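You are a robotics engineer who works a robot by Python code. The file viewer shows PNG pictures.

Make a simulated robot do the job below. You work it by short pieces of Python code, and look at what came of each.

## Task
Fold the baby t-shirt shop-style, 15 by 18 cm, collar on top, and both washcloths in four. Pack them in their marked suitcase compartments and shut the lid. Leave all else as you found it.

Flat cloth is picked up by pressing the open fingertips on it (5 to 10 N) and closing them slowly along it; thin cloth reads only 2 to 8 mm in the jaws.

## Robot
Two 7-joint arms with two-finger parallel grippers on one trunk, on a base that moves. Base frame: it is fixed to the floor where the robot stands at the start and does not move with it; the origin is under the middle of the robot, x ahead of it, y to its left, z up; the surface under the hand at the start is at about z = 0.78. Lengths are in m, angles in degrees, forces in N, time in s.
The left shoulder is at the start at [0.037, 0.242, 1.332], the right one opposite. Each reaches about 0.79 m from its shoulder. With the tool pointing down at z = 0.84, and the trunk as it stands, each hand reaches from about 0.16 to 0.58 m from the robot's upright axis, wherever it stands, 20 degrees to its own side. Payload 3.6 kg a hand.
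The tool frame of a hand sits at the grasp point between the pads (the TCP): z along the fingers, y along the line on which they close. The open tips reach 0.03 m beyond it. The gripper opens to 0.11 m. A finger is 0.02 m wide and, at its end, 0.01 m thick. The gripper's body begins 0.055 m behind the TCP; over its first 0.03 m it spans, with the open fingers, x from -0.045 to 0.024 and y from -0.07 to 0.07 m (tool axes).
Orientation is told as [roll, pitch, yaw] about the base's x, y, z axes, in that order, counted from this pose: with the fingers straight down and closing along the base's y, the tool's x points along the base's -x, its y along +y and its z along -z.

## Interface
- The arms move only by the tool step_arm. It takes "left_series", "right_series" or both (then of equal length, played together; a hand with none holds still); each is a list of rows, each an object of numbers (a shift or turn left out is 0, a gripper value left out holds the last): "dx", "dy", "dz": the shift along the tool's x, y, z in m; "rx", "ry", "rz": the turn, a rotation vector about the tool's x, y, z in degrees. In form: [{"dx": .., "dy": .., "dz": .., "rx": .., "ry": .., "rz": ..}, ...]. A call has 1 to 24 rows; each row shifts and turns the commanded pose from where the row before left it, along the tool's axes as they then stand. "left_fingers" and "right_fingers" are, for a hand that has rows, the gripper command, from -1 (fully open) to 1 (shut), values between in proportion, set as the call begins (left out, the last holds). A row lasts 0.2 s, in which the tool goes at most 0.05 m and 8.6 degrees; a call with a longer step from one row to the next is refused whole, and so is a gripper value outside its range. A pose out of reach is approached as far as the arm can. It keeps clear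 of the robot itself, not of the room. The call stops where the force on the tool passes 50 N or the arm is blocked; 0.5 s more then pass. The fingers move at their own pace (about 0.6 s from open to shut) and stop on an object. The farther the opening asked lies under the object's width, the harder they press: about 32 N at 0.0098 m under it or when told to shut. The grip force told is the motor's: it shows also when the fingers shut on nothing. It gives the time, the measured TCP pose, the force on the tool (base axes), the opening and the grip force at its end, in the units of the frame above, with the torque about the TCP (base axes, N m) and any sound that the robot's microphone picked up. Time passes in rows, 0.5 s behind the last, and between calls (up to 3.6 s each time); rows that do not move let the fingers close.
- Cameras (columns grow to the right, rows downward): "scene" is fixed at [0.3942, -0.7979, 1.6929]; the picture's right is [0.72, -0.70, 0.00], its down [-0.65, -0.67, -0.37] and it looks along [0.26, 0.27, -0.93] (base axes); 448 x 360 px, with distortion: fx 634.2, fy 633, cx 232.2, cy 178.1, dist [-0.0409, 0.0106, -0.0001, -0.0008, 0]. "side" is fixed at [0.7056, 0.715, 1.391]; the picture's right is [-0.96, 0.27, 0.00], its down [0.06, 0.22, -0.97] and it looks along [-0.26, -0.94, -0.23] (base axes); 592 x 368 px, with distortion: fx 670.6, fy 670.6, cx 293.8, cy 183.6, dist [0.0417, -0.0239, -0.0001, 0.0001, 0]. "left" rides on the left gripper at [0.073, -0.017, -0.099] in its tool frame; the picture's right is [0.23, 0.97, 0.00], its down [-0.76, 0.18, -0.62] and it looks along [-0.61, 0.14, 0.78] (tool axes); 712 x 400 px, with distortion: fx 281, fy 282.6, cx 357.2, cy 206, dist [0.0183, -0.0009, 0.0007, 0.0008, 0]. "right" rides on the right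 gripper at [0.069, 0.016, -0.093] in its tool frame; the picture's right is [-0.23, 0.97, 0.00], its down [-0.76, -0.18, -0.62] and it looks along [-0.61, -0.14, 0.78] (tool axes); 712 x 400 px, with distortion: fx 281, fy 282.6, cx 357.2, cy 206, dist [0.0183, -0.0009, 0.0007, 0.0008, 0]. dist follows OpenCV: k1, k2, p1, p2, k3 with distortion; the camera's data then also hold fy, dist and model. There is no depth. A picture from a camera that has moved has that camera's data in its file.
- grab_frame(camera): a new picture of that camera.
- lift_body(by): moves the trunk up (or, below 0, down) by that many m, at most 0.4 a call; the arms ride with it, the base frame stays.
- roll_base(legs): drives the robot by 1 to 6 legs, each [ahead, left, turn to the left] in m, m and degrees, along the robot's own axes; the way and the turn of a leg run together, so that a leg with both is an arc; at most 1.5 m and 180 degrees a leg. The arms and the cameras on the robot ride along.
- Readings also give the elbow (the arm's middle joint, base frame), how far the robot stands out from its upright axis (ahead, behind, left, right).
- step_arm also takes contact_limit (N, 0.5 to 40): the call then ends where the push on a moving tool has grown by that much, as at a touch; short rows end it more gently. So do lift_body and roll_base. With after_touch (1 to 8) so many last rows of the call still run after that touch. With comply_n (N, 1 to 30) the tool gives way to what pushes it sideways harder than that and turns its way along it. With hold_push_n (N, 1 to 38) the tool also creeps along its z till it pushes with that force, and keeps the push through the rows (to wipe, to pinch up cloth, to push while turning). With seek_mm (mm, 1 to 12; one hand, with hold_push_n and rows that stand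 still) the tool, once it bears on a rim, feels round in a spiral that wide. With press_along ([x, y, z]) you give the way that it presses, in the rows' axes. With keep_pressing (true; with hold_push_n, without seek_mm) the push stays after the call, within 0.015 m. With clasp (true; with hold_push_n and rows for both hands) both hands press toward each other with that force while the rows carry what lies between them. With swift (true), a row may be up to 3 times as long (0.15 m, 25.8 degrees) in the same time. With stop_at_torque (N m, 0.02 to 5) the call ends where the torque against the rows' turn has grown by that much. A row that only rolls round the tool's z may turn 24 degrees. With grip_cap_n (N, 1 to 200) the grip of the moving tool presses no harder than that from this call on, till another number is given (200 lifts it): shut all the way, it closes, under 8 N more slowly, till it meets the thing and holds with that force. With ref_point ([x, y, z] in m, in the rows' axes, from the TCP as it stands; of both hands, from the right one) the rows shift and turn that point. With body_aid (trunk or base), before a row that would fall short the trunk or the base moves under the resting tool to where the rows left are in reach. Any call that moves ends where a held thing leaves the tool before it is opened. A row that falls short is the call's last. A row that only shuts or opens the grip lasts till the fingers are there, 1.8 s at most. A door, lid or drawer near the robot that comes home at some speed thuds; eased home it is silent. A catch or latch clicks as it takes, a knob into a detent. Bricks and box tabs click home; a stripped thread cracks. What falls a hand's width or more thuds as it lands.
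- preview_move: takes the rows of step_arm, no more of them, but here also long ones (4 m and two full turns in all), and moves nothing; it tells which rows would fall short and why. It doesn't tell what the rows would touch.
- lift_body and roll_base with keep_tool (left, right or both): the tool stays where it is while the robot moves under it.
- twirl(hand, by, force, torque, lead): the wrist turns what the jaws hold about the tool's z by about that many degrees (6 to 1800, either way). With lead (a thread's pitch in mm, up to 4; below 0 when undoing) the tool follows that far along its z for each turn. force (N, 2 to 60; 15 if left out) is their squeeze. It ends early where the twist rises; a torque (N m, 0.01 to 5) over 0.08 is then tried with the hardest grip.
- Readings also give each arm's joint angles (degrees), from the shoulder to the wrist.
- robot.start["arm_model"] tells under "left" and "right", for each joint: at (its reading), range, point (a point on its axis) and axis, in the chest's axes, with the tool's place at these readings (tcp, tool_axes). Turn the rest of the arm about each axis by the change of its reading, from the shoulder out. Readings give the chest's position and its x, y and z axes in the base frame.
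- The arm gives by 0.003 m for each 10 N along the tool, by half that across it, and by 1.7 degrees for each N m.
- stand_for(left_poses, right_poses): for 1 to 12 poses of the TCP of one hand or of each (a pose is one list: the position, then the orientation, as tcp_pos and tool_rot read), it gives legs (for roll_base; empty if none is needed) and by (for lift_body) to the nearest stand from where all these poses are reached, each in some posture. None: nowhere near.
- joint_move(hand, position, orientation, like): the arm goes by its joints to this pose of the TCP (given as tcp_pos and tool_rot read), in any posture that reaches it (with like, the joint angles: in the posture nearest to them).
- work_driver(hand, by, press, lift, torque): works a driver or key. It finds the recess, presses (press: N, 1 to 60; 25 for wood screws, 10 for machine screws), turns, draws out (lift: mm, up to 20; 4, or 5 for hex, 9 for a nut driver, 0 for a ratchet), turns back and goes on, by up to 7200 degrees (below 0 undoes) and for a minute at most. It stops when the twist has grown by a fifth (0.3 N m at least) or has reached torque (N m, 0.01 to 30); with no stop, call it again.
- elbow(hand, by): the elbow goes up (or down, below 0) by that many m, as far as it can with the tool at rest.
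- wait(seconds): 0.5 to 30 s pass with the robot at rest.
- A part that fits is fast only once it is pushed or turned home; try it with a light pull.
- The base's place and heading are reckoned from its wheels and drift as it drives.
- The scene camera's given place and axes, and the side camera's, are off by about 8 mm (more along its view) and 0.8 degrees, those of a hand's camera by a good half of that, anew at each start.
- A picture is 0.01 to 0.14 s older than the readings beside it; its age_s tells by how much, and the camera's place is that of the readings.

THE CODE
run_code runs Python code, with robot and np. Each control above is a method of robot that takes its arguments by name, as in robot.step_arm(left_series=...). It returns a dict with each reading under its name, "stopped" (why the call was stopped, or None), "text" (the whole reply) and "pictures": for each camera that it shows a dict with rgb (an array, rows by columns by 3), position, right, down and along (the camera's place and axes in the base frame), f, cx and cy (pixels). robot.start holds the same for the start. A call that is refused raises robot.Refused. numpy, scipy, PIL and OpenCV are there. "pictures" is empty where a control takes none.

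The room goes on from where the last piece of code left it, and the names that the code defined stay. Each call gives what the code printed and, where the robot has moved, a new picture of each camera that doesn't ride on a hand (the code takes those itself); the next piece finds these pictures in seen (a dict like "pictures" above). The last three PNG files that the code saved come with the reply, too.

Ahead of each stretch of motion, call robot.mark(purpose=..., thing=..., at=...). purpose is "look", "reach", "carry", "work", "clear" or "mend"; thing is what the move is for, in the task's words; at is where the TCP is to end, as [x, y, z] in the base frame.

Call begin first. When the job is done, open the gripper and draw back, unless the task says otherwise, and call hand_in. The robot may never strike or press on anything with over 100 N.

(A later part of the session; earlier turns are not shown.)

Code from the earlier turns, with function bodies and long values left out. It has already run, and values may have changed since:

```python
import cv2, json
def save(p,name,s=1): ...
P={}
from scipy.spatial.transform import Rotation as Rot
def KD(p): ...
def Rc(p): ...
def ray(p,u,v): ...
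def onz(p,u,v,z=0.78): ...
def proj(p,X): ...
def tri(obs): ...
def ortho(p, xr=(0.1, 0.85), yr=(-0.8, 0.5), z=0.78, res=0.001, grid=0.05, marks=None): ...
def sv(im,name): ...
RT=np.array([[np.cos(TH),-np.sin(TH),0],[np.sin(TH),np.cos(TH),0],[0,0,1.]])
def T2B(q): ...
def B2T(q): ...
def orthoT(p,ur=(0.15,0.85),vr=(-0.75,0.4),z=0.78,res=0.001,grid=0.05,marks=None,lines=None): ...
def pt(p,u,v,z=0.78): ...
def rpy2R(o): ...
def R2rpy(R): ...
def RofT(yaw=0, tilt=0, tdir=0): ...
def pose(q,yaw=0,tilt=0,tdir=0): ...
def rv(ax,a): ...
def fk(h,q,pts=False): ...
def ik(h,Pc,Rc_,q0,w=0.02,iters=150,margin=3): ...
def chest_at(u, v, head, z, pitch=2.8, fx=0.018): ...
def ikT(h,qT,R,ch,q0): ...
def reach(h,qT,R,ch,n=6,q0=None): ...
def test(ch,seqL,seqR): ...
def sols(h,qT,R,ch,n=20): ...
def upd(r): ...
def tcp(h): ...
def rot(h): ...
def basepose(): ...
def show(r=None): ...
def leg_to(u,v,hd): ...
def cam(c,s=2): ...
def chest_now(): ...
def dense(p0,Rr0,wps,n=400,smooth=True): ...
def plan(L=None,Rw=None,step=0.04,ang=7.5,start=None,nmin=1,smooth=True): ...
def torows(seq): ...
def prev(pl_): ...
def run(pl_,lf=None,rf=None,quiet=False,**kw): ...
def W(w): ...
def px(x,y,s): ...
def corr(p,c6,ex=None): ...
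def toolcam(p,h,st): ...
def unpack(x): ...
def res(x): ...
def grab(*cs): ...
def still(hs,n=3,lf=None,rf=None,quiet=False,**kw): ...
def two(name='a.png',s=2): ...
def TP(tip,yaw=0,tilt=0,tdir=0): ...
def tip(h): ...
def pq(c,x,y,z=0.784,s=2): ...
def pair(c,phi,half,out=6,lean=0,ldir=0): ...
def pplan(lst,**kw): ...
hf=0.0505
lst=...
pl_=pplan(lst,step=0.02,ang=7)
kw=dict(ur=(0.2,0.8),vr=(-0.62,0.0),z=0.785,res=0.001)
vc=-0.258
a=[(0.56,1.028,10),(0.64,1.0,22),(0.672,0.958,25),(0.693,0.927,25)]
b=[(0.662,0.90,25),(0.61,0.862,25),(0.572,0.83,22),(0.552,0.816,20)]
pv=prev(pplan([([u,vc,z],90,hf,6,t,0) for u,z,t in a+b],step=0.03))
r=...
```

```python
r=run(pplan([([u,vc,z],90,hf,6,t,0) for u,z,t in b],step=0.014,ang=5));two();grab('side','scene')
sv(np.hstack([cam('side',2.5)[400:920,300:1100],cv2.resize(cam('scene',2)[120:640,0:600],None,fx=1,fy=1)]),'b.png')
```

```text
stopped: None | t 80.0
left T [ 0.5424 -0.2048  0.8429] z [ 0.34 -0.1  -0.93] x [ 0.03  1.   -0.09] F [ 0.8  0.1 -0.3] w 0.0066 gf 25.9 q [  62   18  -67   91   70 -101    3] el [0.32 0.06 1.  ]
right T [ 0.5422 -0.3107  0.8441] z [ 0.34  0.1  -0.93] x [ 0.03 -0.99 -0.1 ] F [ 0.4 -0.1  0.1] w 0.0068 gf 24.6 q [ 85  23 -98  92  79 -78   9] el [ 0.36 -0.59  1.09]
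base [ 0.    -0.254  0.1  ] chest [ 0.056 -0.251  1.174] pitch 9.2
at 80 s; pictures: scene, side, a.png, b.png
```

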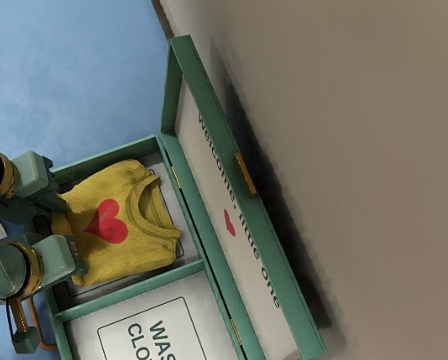

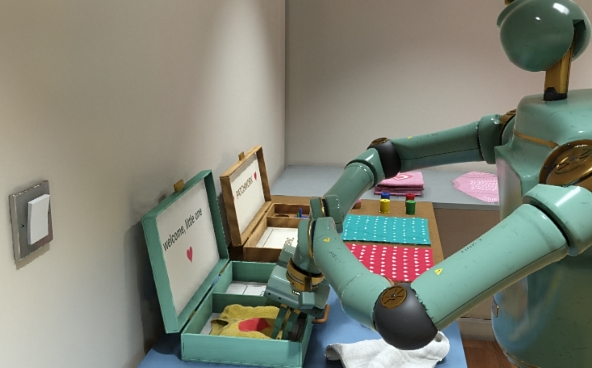

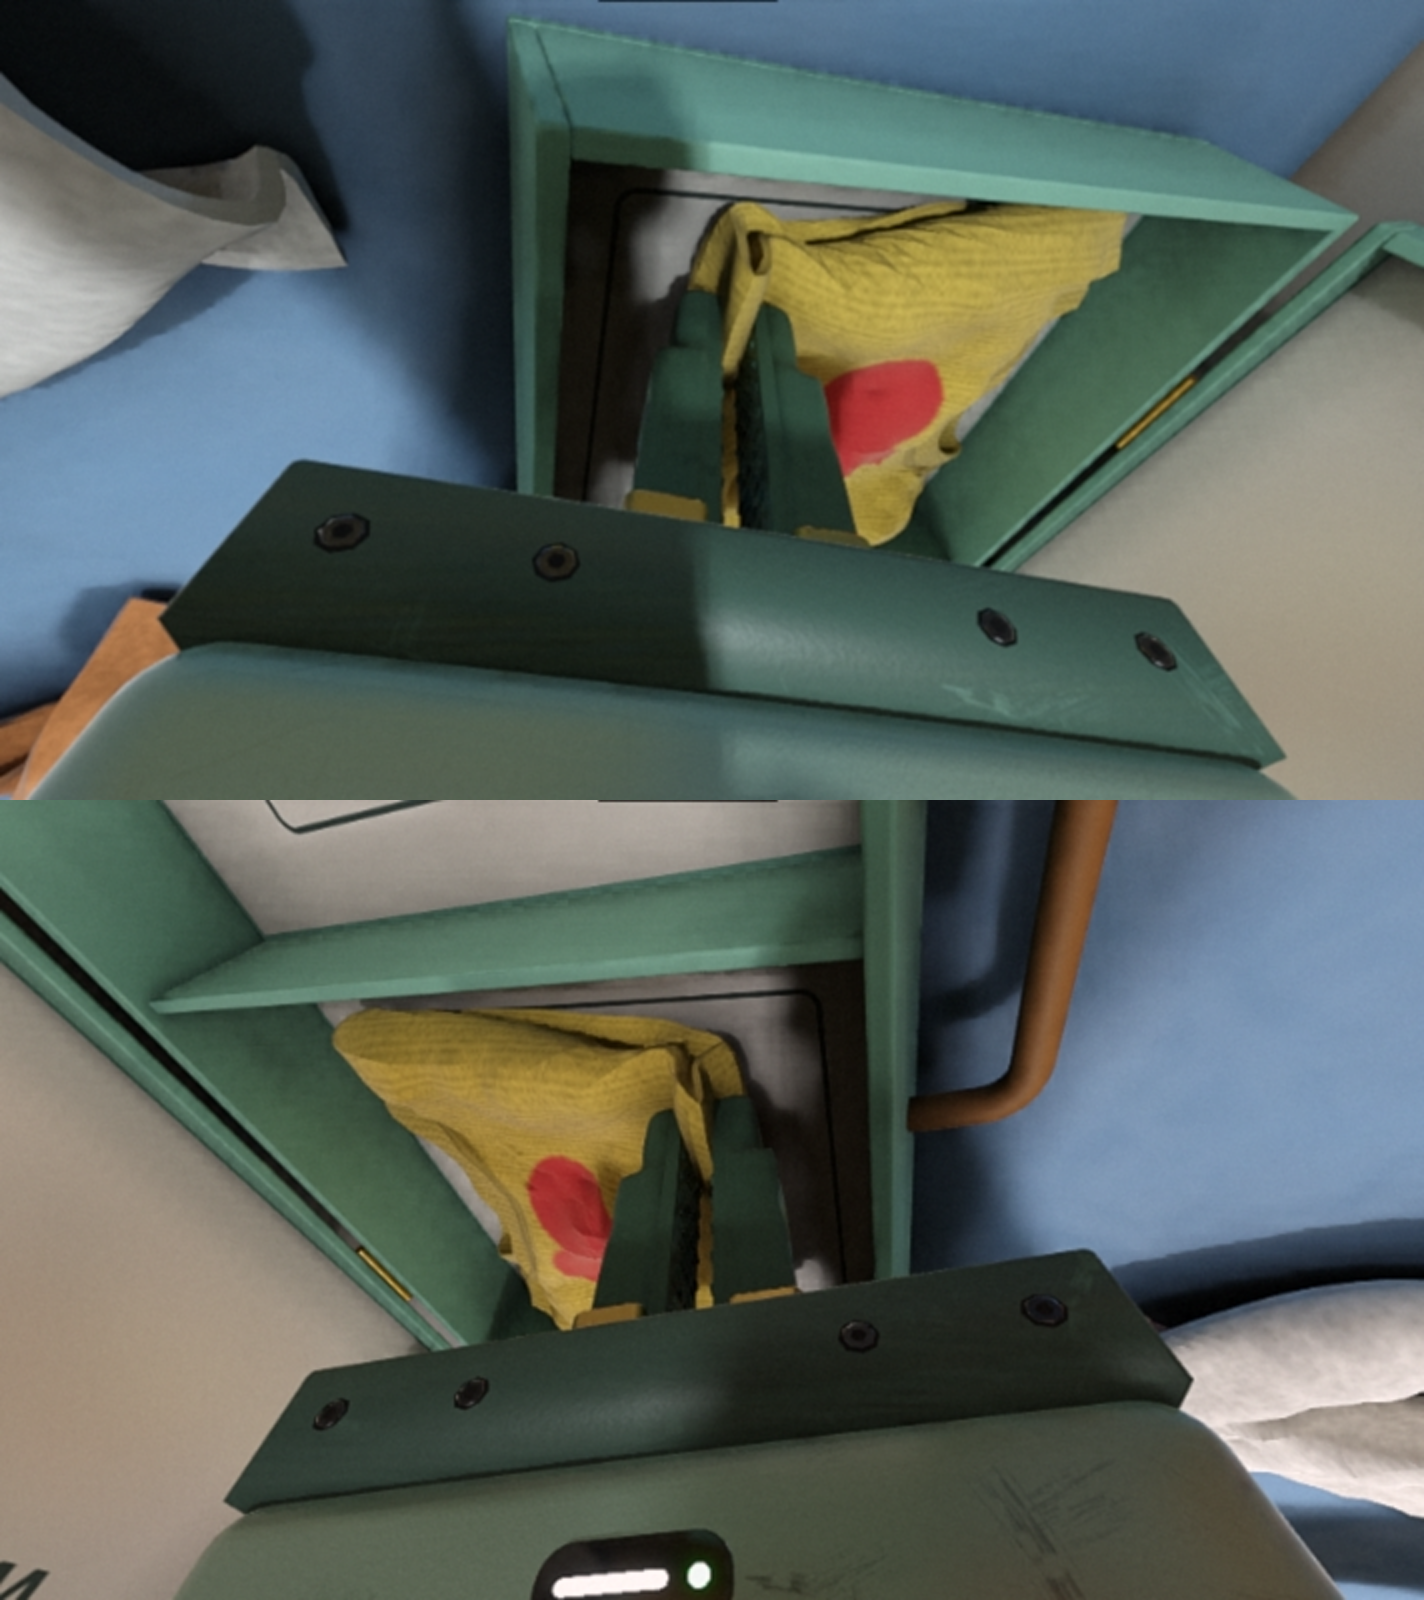

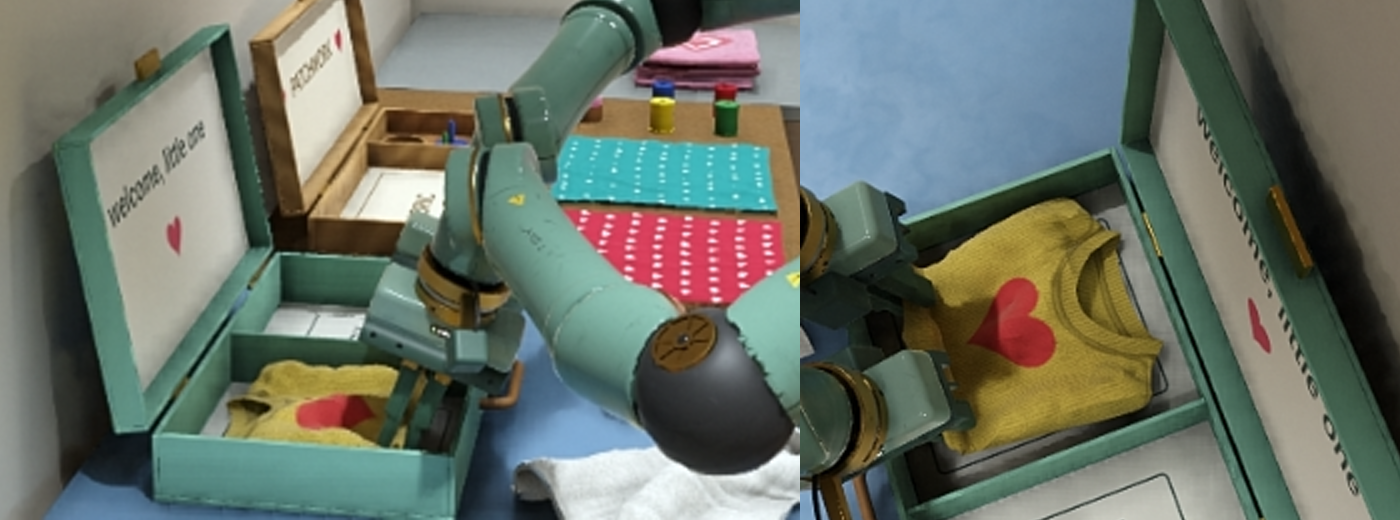

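```python
kw=dict(ur=(0.48,0.75),vr=(-0.38,-0.13),res=0.0004,grid=0.02)
sv(np.hstack([orthoT(P['scene'],z=0.785,**kw),orthoT(P['scene'],z=0.803,**kw)]),'a.png')
```

```text
at 80 s; pictures: a.png
```

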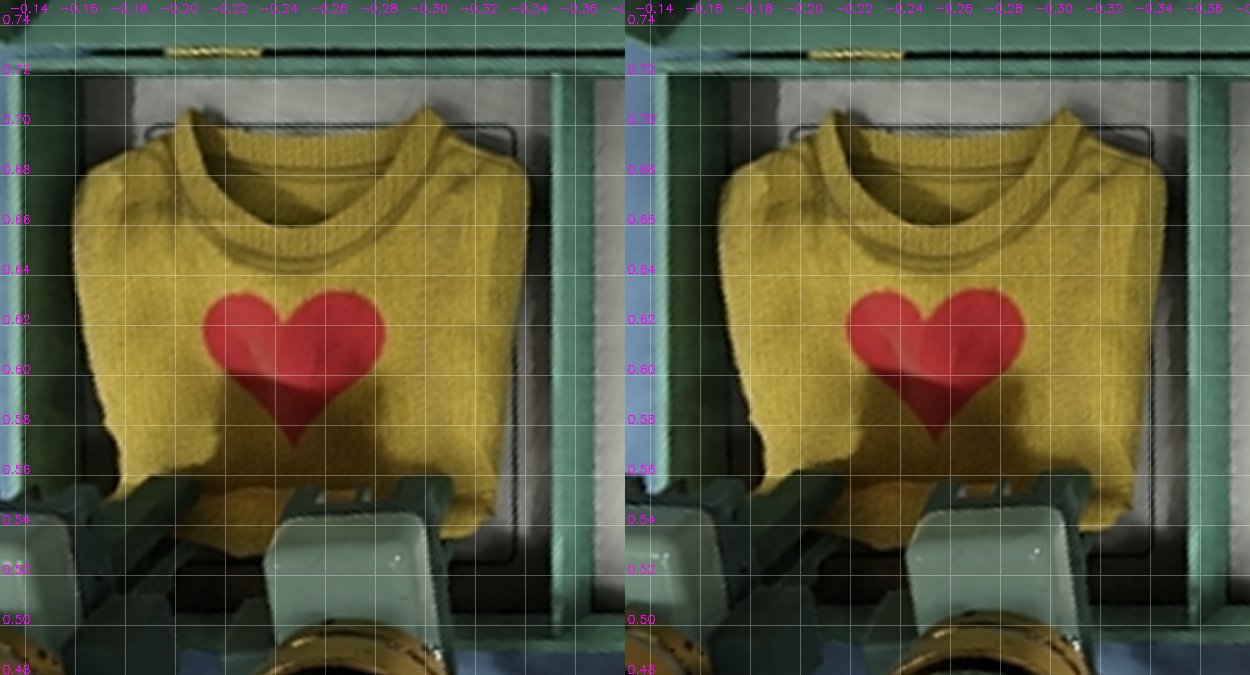

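```python
a=[(0.575,0.836,20,hf,6),(0.615,0.877,24,hf,6),(0.652,0.925,25,0.048,10),(0.66,0.962,25,0.044,16)]
pl_=pplan([([u,vc,z],90,h_,o,t,0) for u,z,t,h_,o in a],step=0.018,ang=4);pv=prev(pl_)
def views3():
    two();grab('side','scene')
    sv(np.hstack([cam('side',2.5)[400:920,300:1100],cam('scene',2)[120:640,0:600]]),'b.png')
if 'every row' in pv['text']:
    robot.mark(purpose='mend',thing='baby t-shirt',at=list(T2B([0.54,-0.207,0.845])))
    r=run(pl_);views3()
```

```text
preview 11 rows: every row is in reach
stopped: None | t 82.7
left T [ 0.6475 -0.2055  0.9887] z [ 0.41 -0.28 -0.87] x [ 0.12  0.96 -0.25] F [ 0.2  0.8 -0.7] w 0.0066 gf 26.4 q [ 77  13 -56  74  82 -97 -16] el [0.37 0.04 1.07]
right T [ 0.6472 -0.311   0.9883] z [ 0.41  0.28 -0.87] x [ 0.11 -0.96 -0.25] F [-0.2  0.1 -0.3] w 0.0068 gf 24.4 q [ 94  22 -86  76  95 -75 -16] el [ 0.38 -0.58  1.15]
base [ 0.    -0.254  0.1  ] chest [ 0.056 -0.251  1.175] pitch 9.2
at 84 s; pictures: scene, side, a.png, b.png
```

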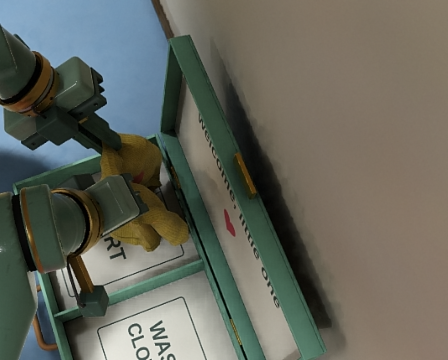

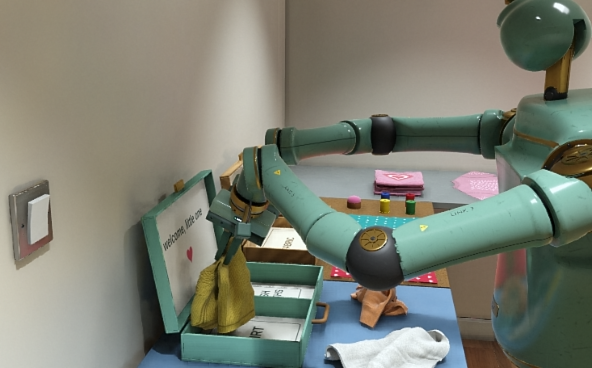

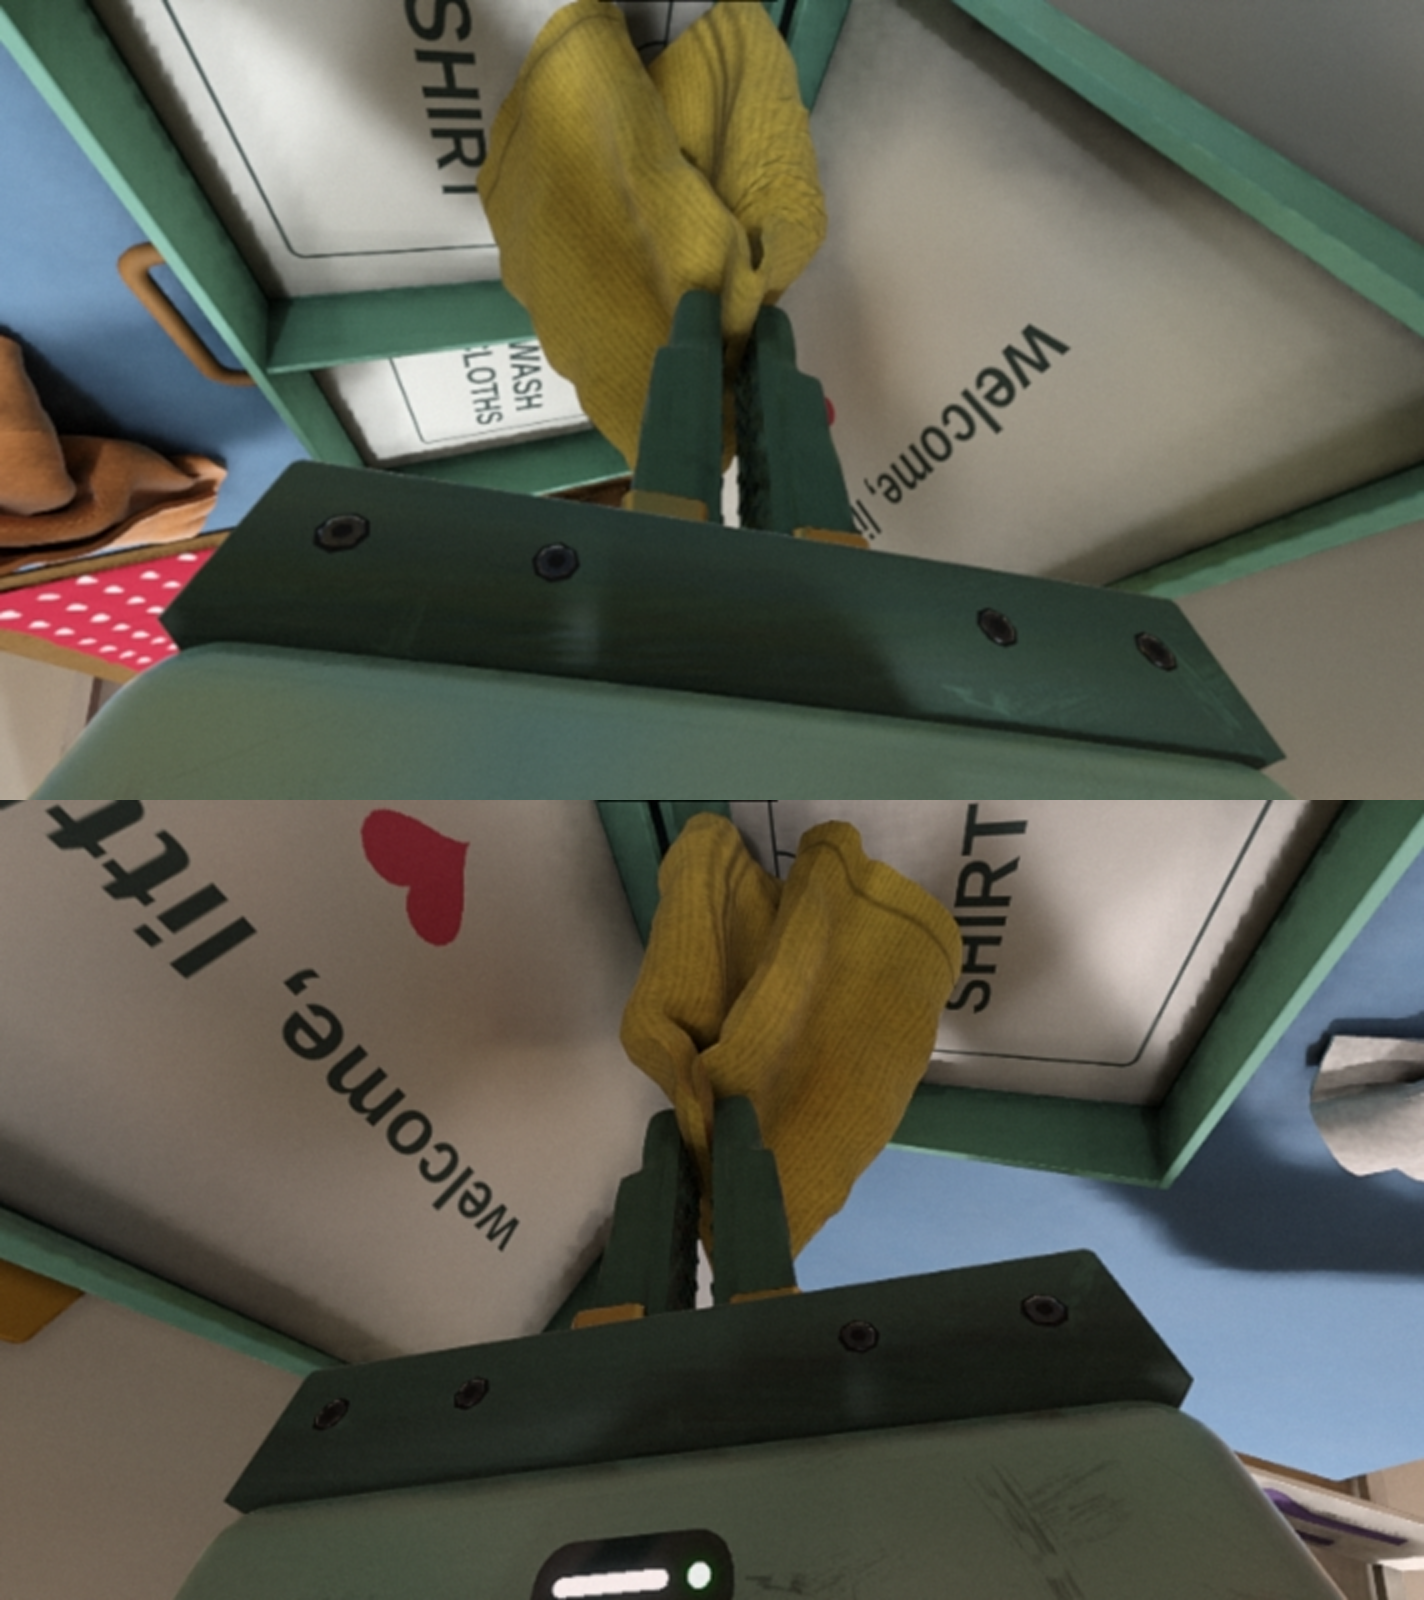

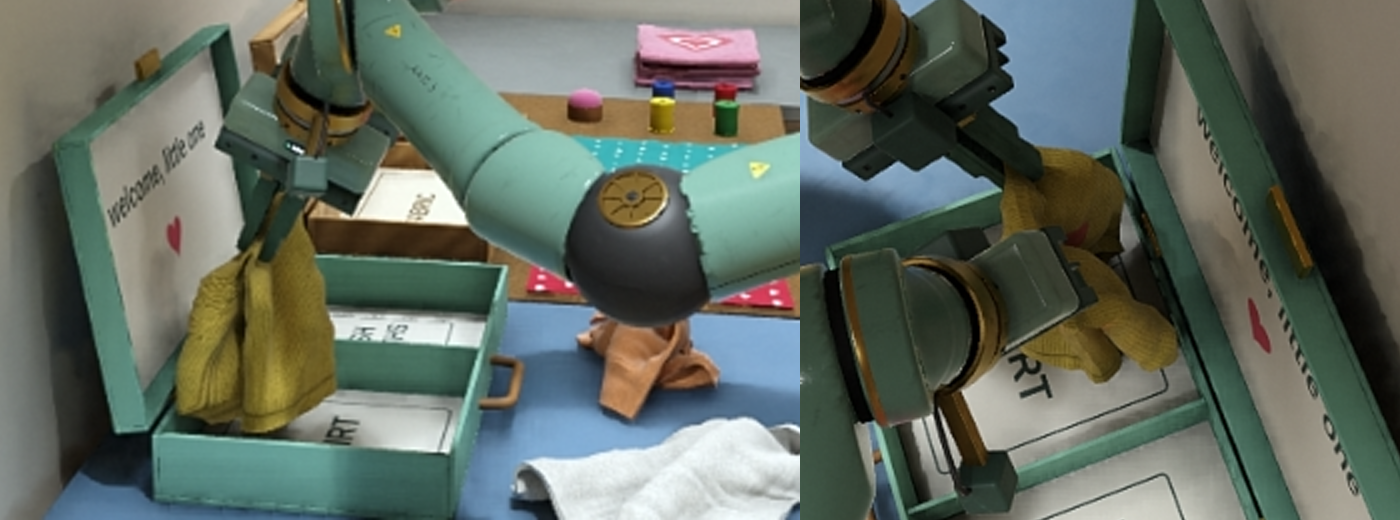

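```python
show()
grab('scene','side','left','right')
kw=dict(ur=(0.55,0.76),vr=(-0.38,-0.13),res=0.0004,grid=0.02)
sv(np.vstack([np.hstack([orthoT(P['scene'],z=0.83,**kw),orthoT(P['scene'],z=0.89,**kw)]),np.hstack([orthoT(P['left'],z=0.83,**kw),orthoT(P['right'],z=0.83,**kw)])]),'a.png')
```

```text
left T [ 0.6475 -0.2055  0.9887] z [ 0.41 -0.28 -0.87] x [ 0.12  0.96 -0.25] F [ 0.2  0.8 -0.7] w 0.0066 gf 26.4 q [ 77  13 -56  74  82 -97 -16] el [0.37 0.04 1.07]
right T [ 0.6472 -0.311   0.9883] z [ 0.41  0.28 -0.87] x [ 0.11 -0.96 -0.25] F [-0.2  0.1 -0.3] w 0.0068 gf 24.4 q [ 94  22 -86  76  95 -75 -16] el [ 0.38 -0.58  1.15]
base [ 0.    -0.254  0.1  ] chest [ 0.056 -0.251  1.175] pitch 9.2
at 84 s; pictures: a.png
```

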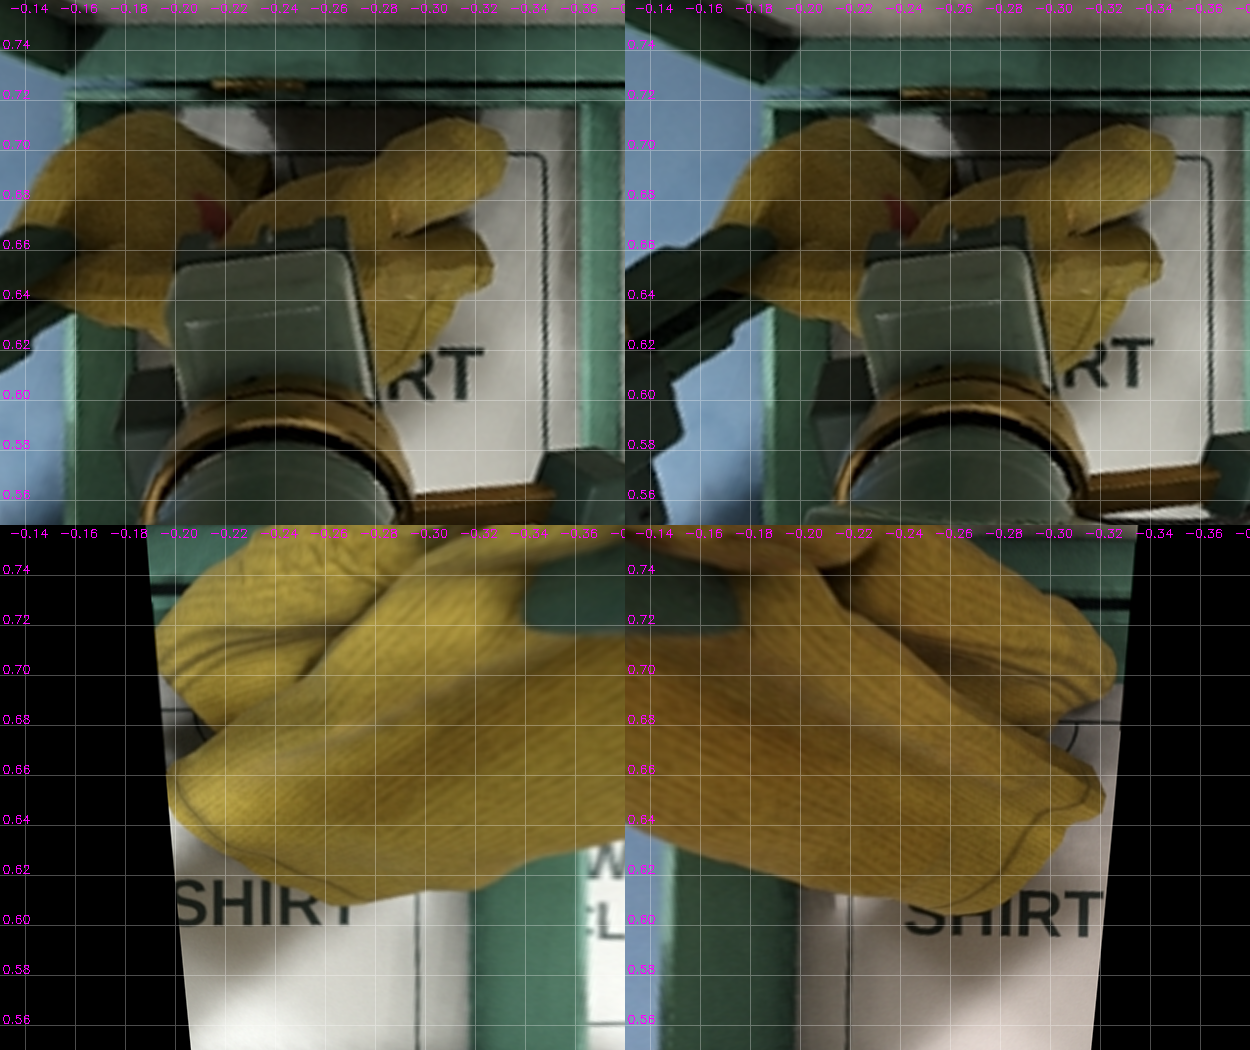

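```python
a=[(0.675,0.946,25,0.044,17),(0.688,0.926,25,0.044,17),(0.66,0.898,25,0.044,17),(0.61,0.86,25,0.044,17),(0.572,0.83,24,0.046,15),(0.552,0.816,23,0.049,11)]
pl_=pplan([([u,vc,z],90,h_,o,t,0) for u,z,t,h_,o in a],step=0.014,ang=4);pv=prev(pl_)
if 'every row' in pv['text']:
    r=run(pl_);views3()
    kw=dict(ur=(0.48,0.75),vr=(-0.38,-0.13),res=0.0004,grid=0.02)
    sv(np.hstack([orthoT(P['scene'],z=0.785,**kw),orthoT(P['scene'],z=0.803,**kw)]),'c.png')
```

```text
preview 16 rows: every row is in reach
stopped: None | t 88.0
left T [ 0.5409 -0.2026  0.8436] z [ 0.39 -0.19 -0.9 ] x [ 0.08  0.98 -0.17] F [0.4 0.3 0.2] w 0.0066 gf 26.4 q [ 58  20 -64  95  66 -95  -2] el [0.31 0.07 0.98]
right T [ 0.5396 -0.3131  0.8438] z [ 0.38  0.19 -0.9 ] x [ 0.08 -0.98 -0.18] F [0.  0.2 0.1] w 0.0068 gf 24.3 q [ 81  27 -95  96  73 -74   7] el [ 0.35 -0.61  1.08]
base [ 0.    -0.254  0.1  ] chest [ 0.057 -0.251  1.173] pitch 9.2
at 88 s; pictures: scene, side, a.png, b.png, c.png
```

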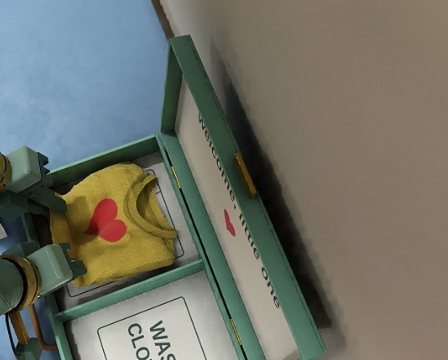

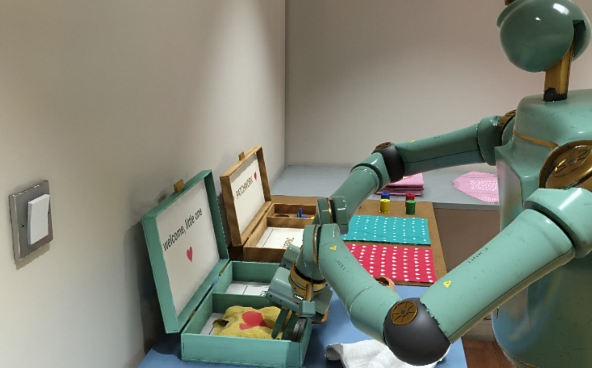

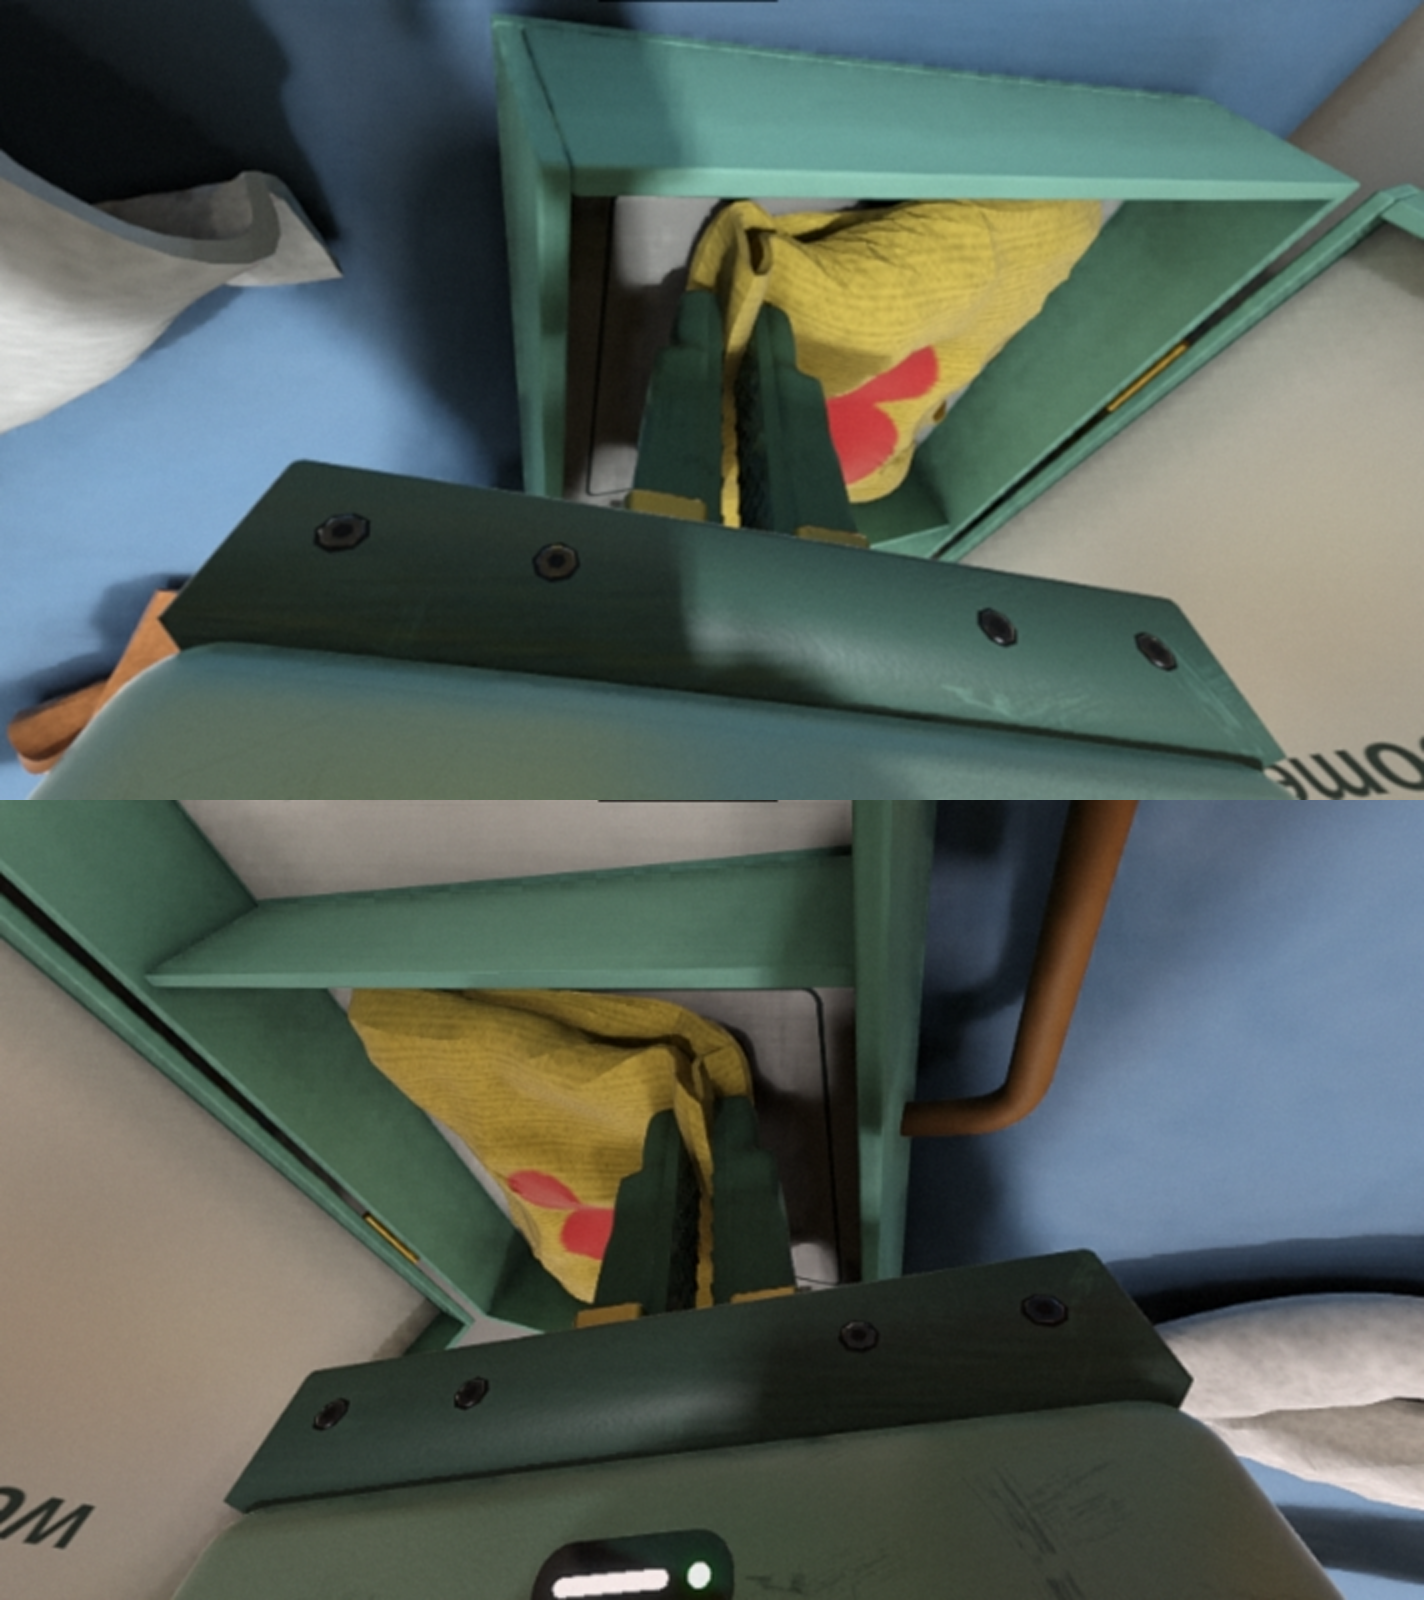

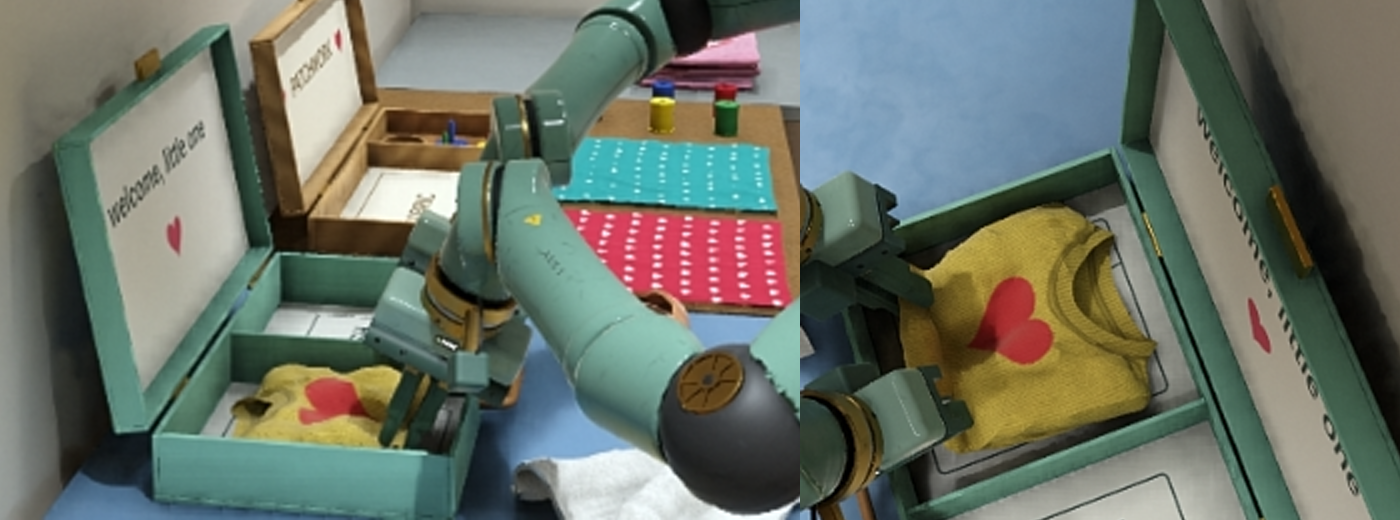

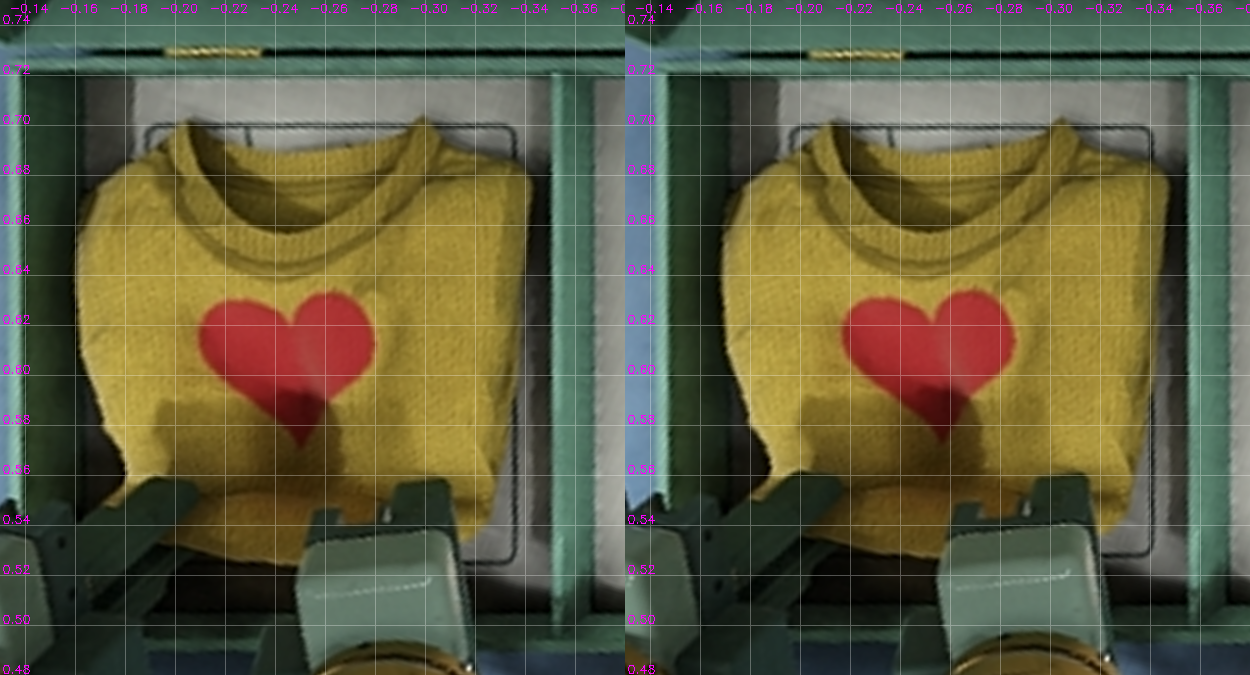

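```python
a=[(0.575,0.84,20,hf,6),(0.61,0.885,18,hf,6),(0.62,0.97,14,hf,6),(0.56,1.028,8,hf,6),(0.45,1.03,0,hf,6)]
pl_=pplan([([u,vc,z],90,h_,o,t,0) for u,z,t,h_,o in a],step=0.025,ang=5);pv=prev(pl_)
if 'every row' in pv['text']:
    robot.mark(purpose='mend',thing='baby t-shirt',at=list(T2B([0.37,0.085,0.84])))
    r=run(pl_,quiet=True)
    r=upd(robot.roll_base(legs=[leg_to(0.0,0.085,0.0)]));show(r)
    c0=(tip('left')+tip('right'))/2;print(c0)
    lst=[([c0[0]-0.03*s,c0[1]+0.05*s,1.03-0.07*s*s],90+90*s,hf) for s in np.linspace(1/6,1,6)]
    pl_=pplan(lst,step=0.02,ang=7);pv=prev(pl_)
    if 'every row' in pv['text']:
        r=run(pl_);two()
```

```text
preview 15 rows: every row is in reach
stopped: None | t 94.1
left T [0.4514 0.1282 1.0599] z [-0.01 -0.11 -0.99] x [ 0.    0.99 -0.11] F [ 0.2  0.1 -0.3] w 0.0066 gf 26.0 q [  95   21  -70  102  137 -129   37] el [0.38 0.41 1.16]
right T [0.45   0.0215 1.0595] z [ 0.    0.1  -0.99] x [-0.01 -0.99 -0.1 ] F [ 0.1  0.2 -0.3] w 0.0066 gf 24.3 q [ 112   27  -91  104  136 -104   20] el [ 0.36 -0.27  1.23]
base [-0.001  0.082  0.3  ] chest [0.057 0.084 1.173] pitch 9.2
[0.45063711 0.07482984 1.02986731]
preview 13 rows: every row is in reach
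stopped: None | t 97.1
left T [0.3677 0.1256 0.9897] z [ 0.1   0.   -0.99] x [-0.99 -0.01 -0.1 ] F [ 0.6  0.5 -0.4] w 0.0064 gf 25.5 q [ 107   21  -95  123  121 -103  135] el [0.38 0.41 1.21]
right T [0.4742 0.1259 0.9903] z [-0.1  -0.   -0.99] x [ 0.99  0.   -0.1 ] F [-0.1  0.1  0. ] w 0.0066 gf 24.0 q [  92    2  -78   78  131 -126  -61] el [ 0.39 -0.14  1.14]
base [-0.001  0.082  0.3  ] chest [0.057 0.085 1.173] pitch 9.3
at 97 s; pictures: scene, side, a.png
```

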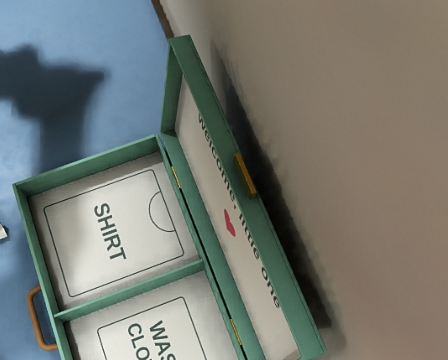

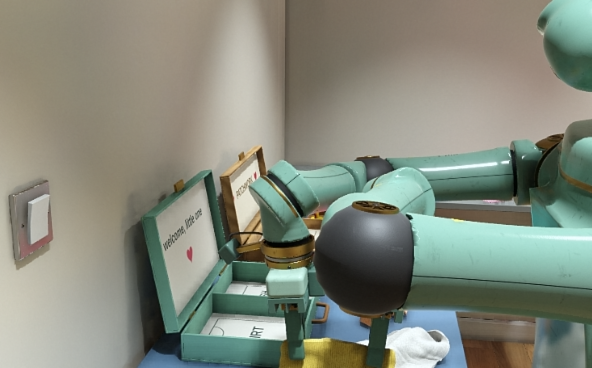

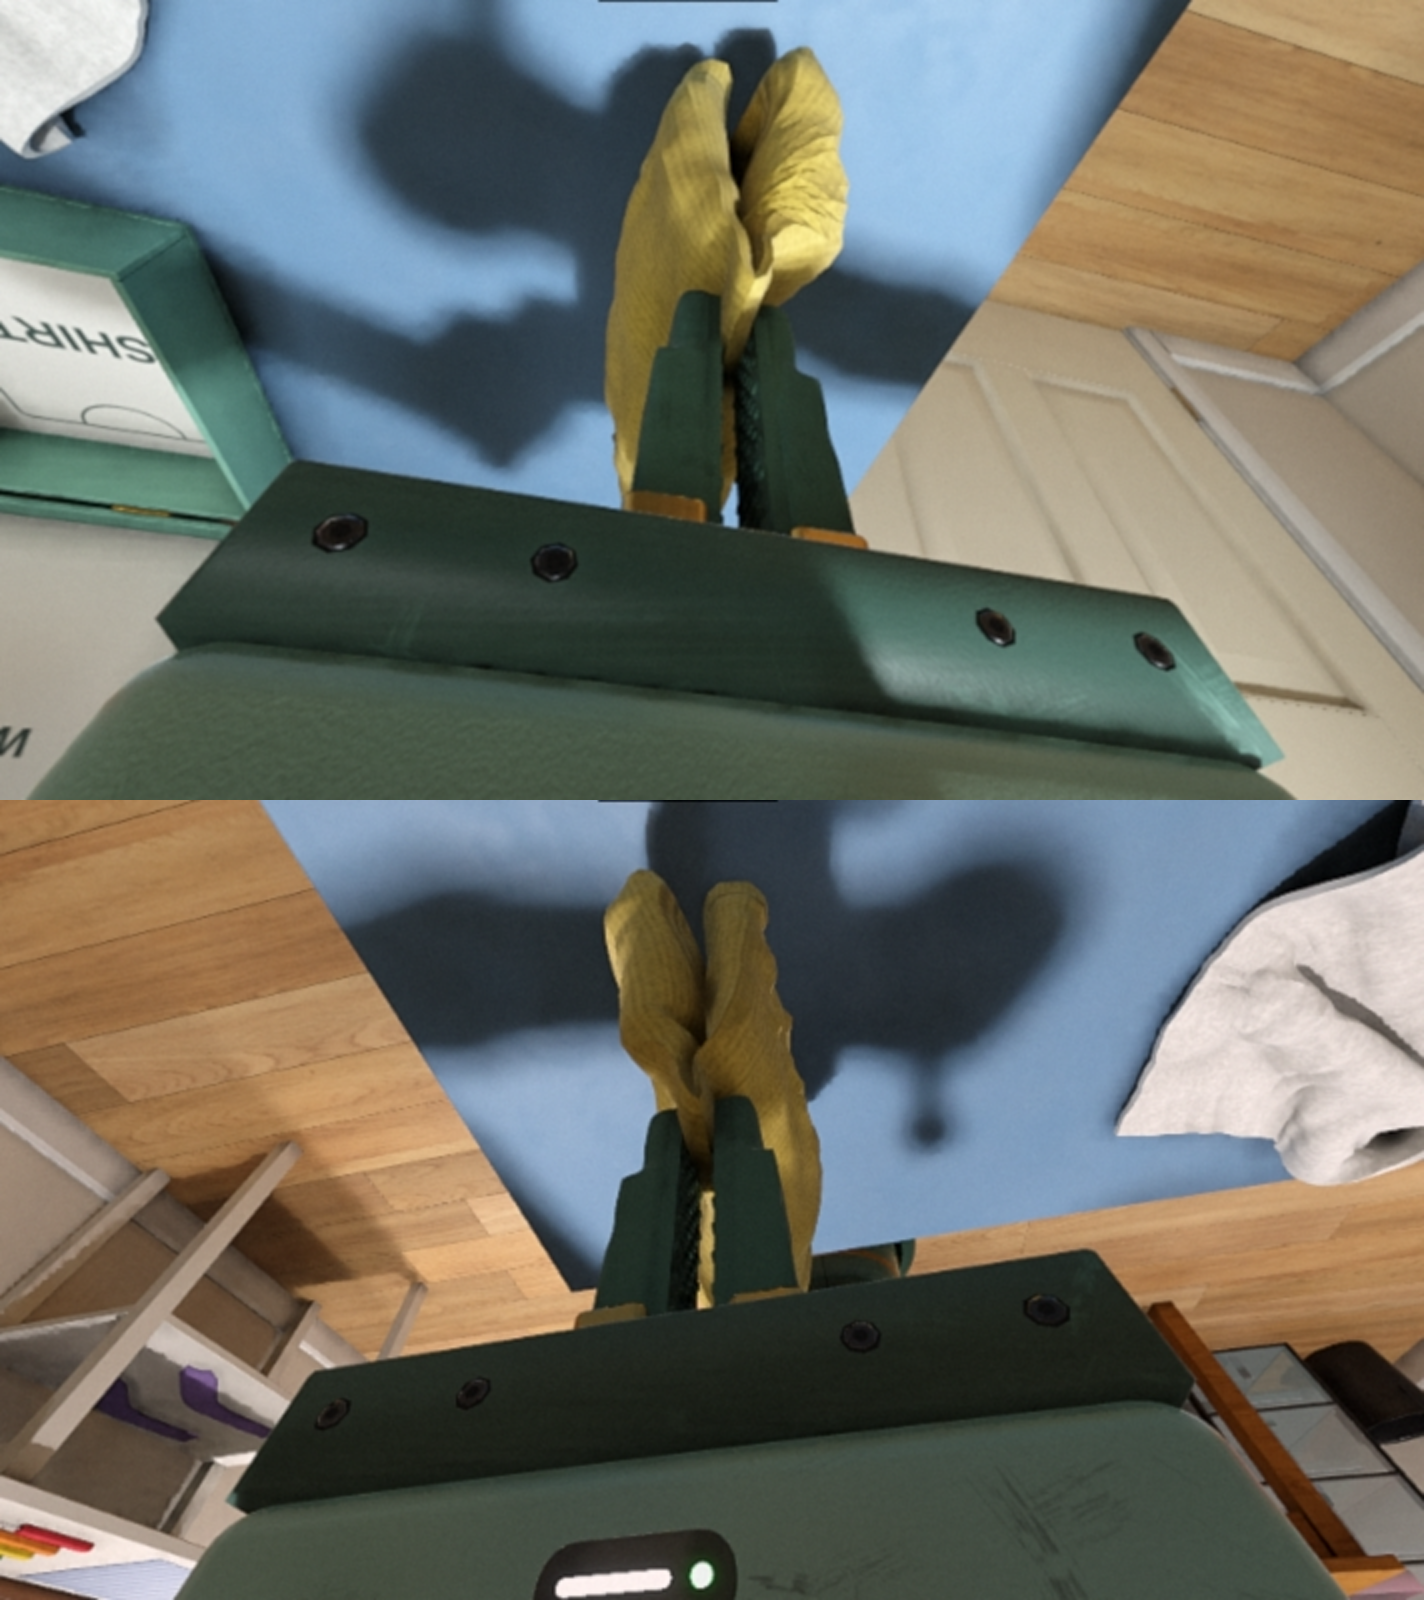

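```python
a=[(0.125,0.927,0),(0.10,0.921,10),(0.07,0.919,22),(0.058,0.895,25)]
pl_=pplan([([0.42,v,z],180,hf,6,t,-90) for v,z,t in a],step=0.014,ang=5);pv=prev(pl_)
if 'every row' in pv['text']:
    r=run(pl_);two()
```

```text
preview 9 rows: every row is in reach
stopped: None | t 100.2
left T [0.3658 0.0701 0.9222] z [ 0.1  -0.42 -0.9 ] x [-0.99 -0.05 -0.09] F [ 0.7  0.9 -0.2] w 0.0064 gf 25.7 q [ 82  26 -88 125  88 -83 124] el [0.35 0.44 1.08]
right T [0.4729 0.0703 0.9222] z [-0.11 -0.42 -0.9 ] x [ 0.99 -0.05 -0.1 ] F [-0.2 -0.1  0.2] w 0.0064 gf 23.9 q [  94   -3  -98   70  138 -136  -54] el [ 0.38 -0.11  1.14]
base [-0.001  0.082  0.3  ] chest [0.056 0.085 1.174] pitch 9.2
at 100 s; pictures: scene, side, a.png
```

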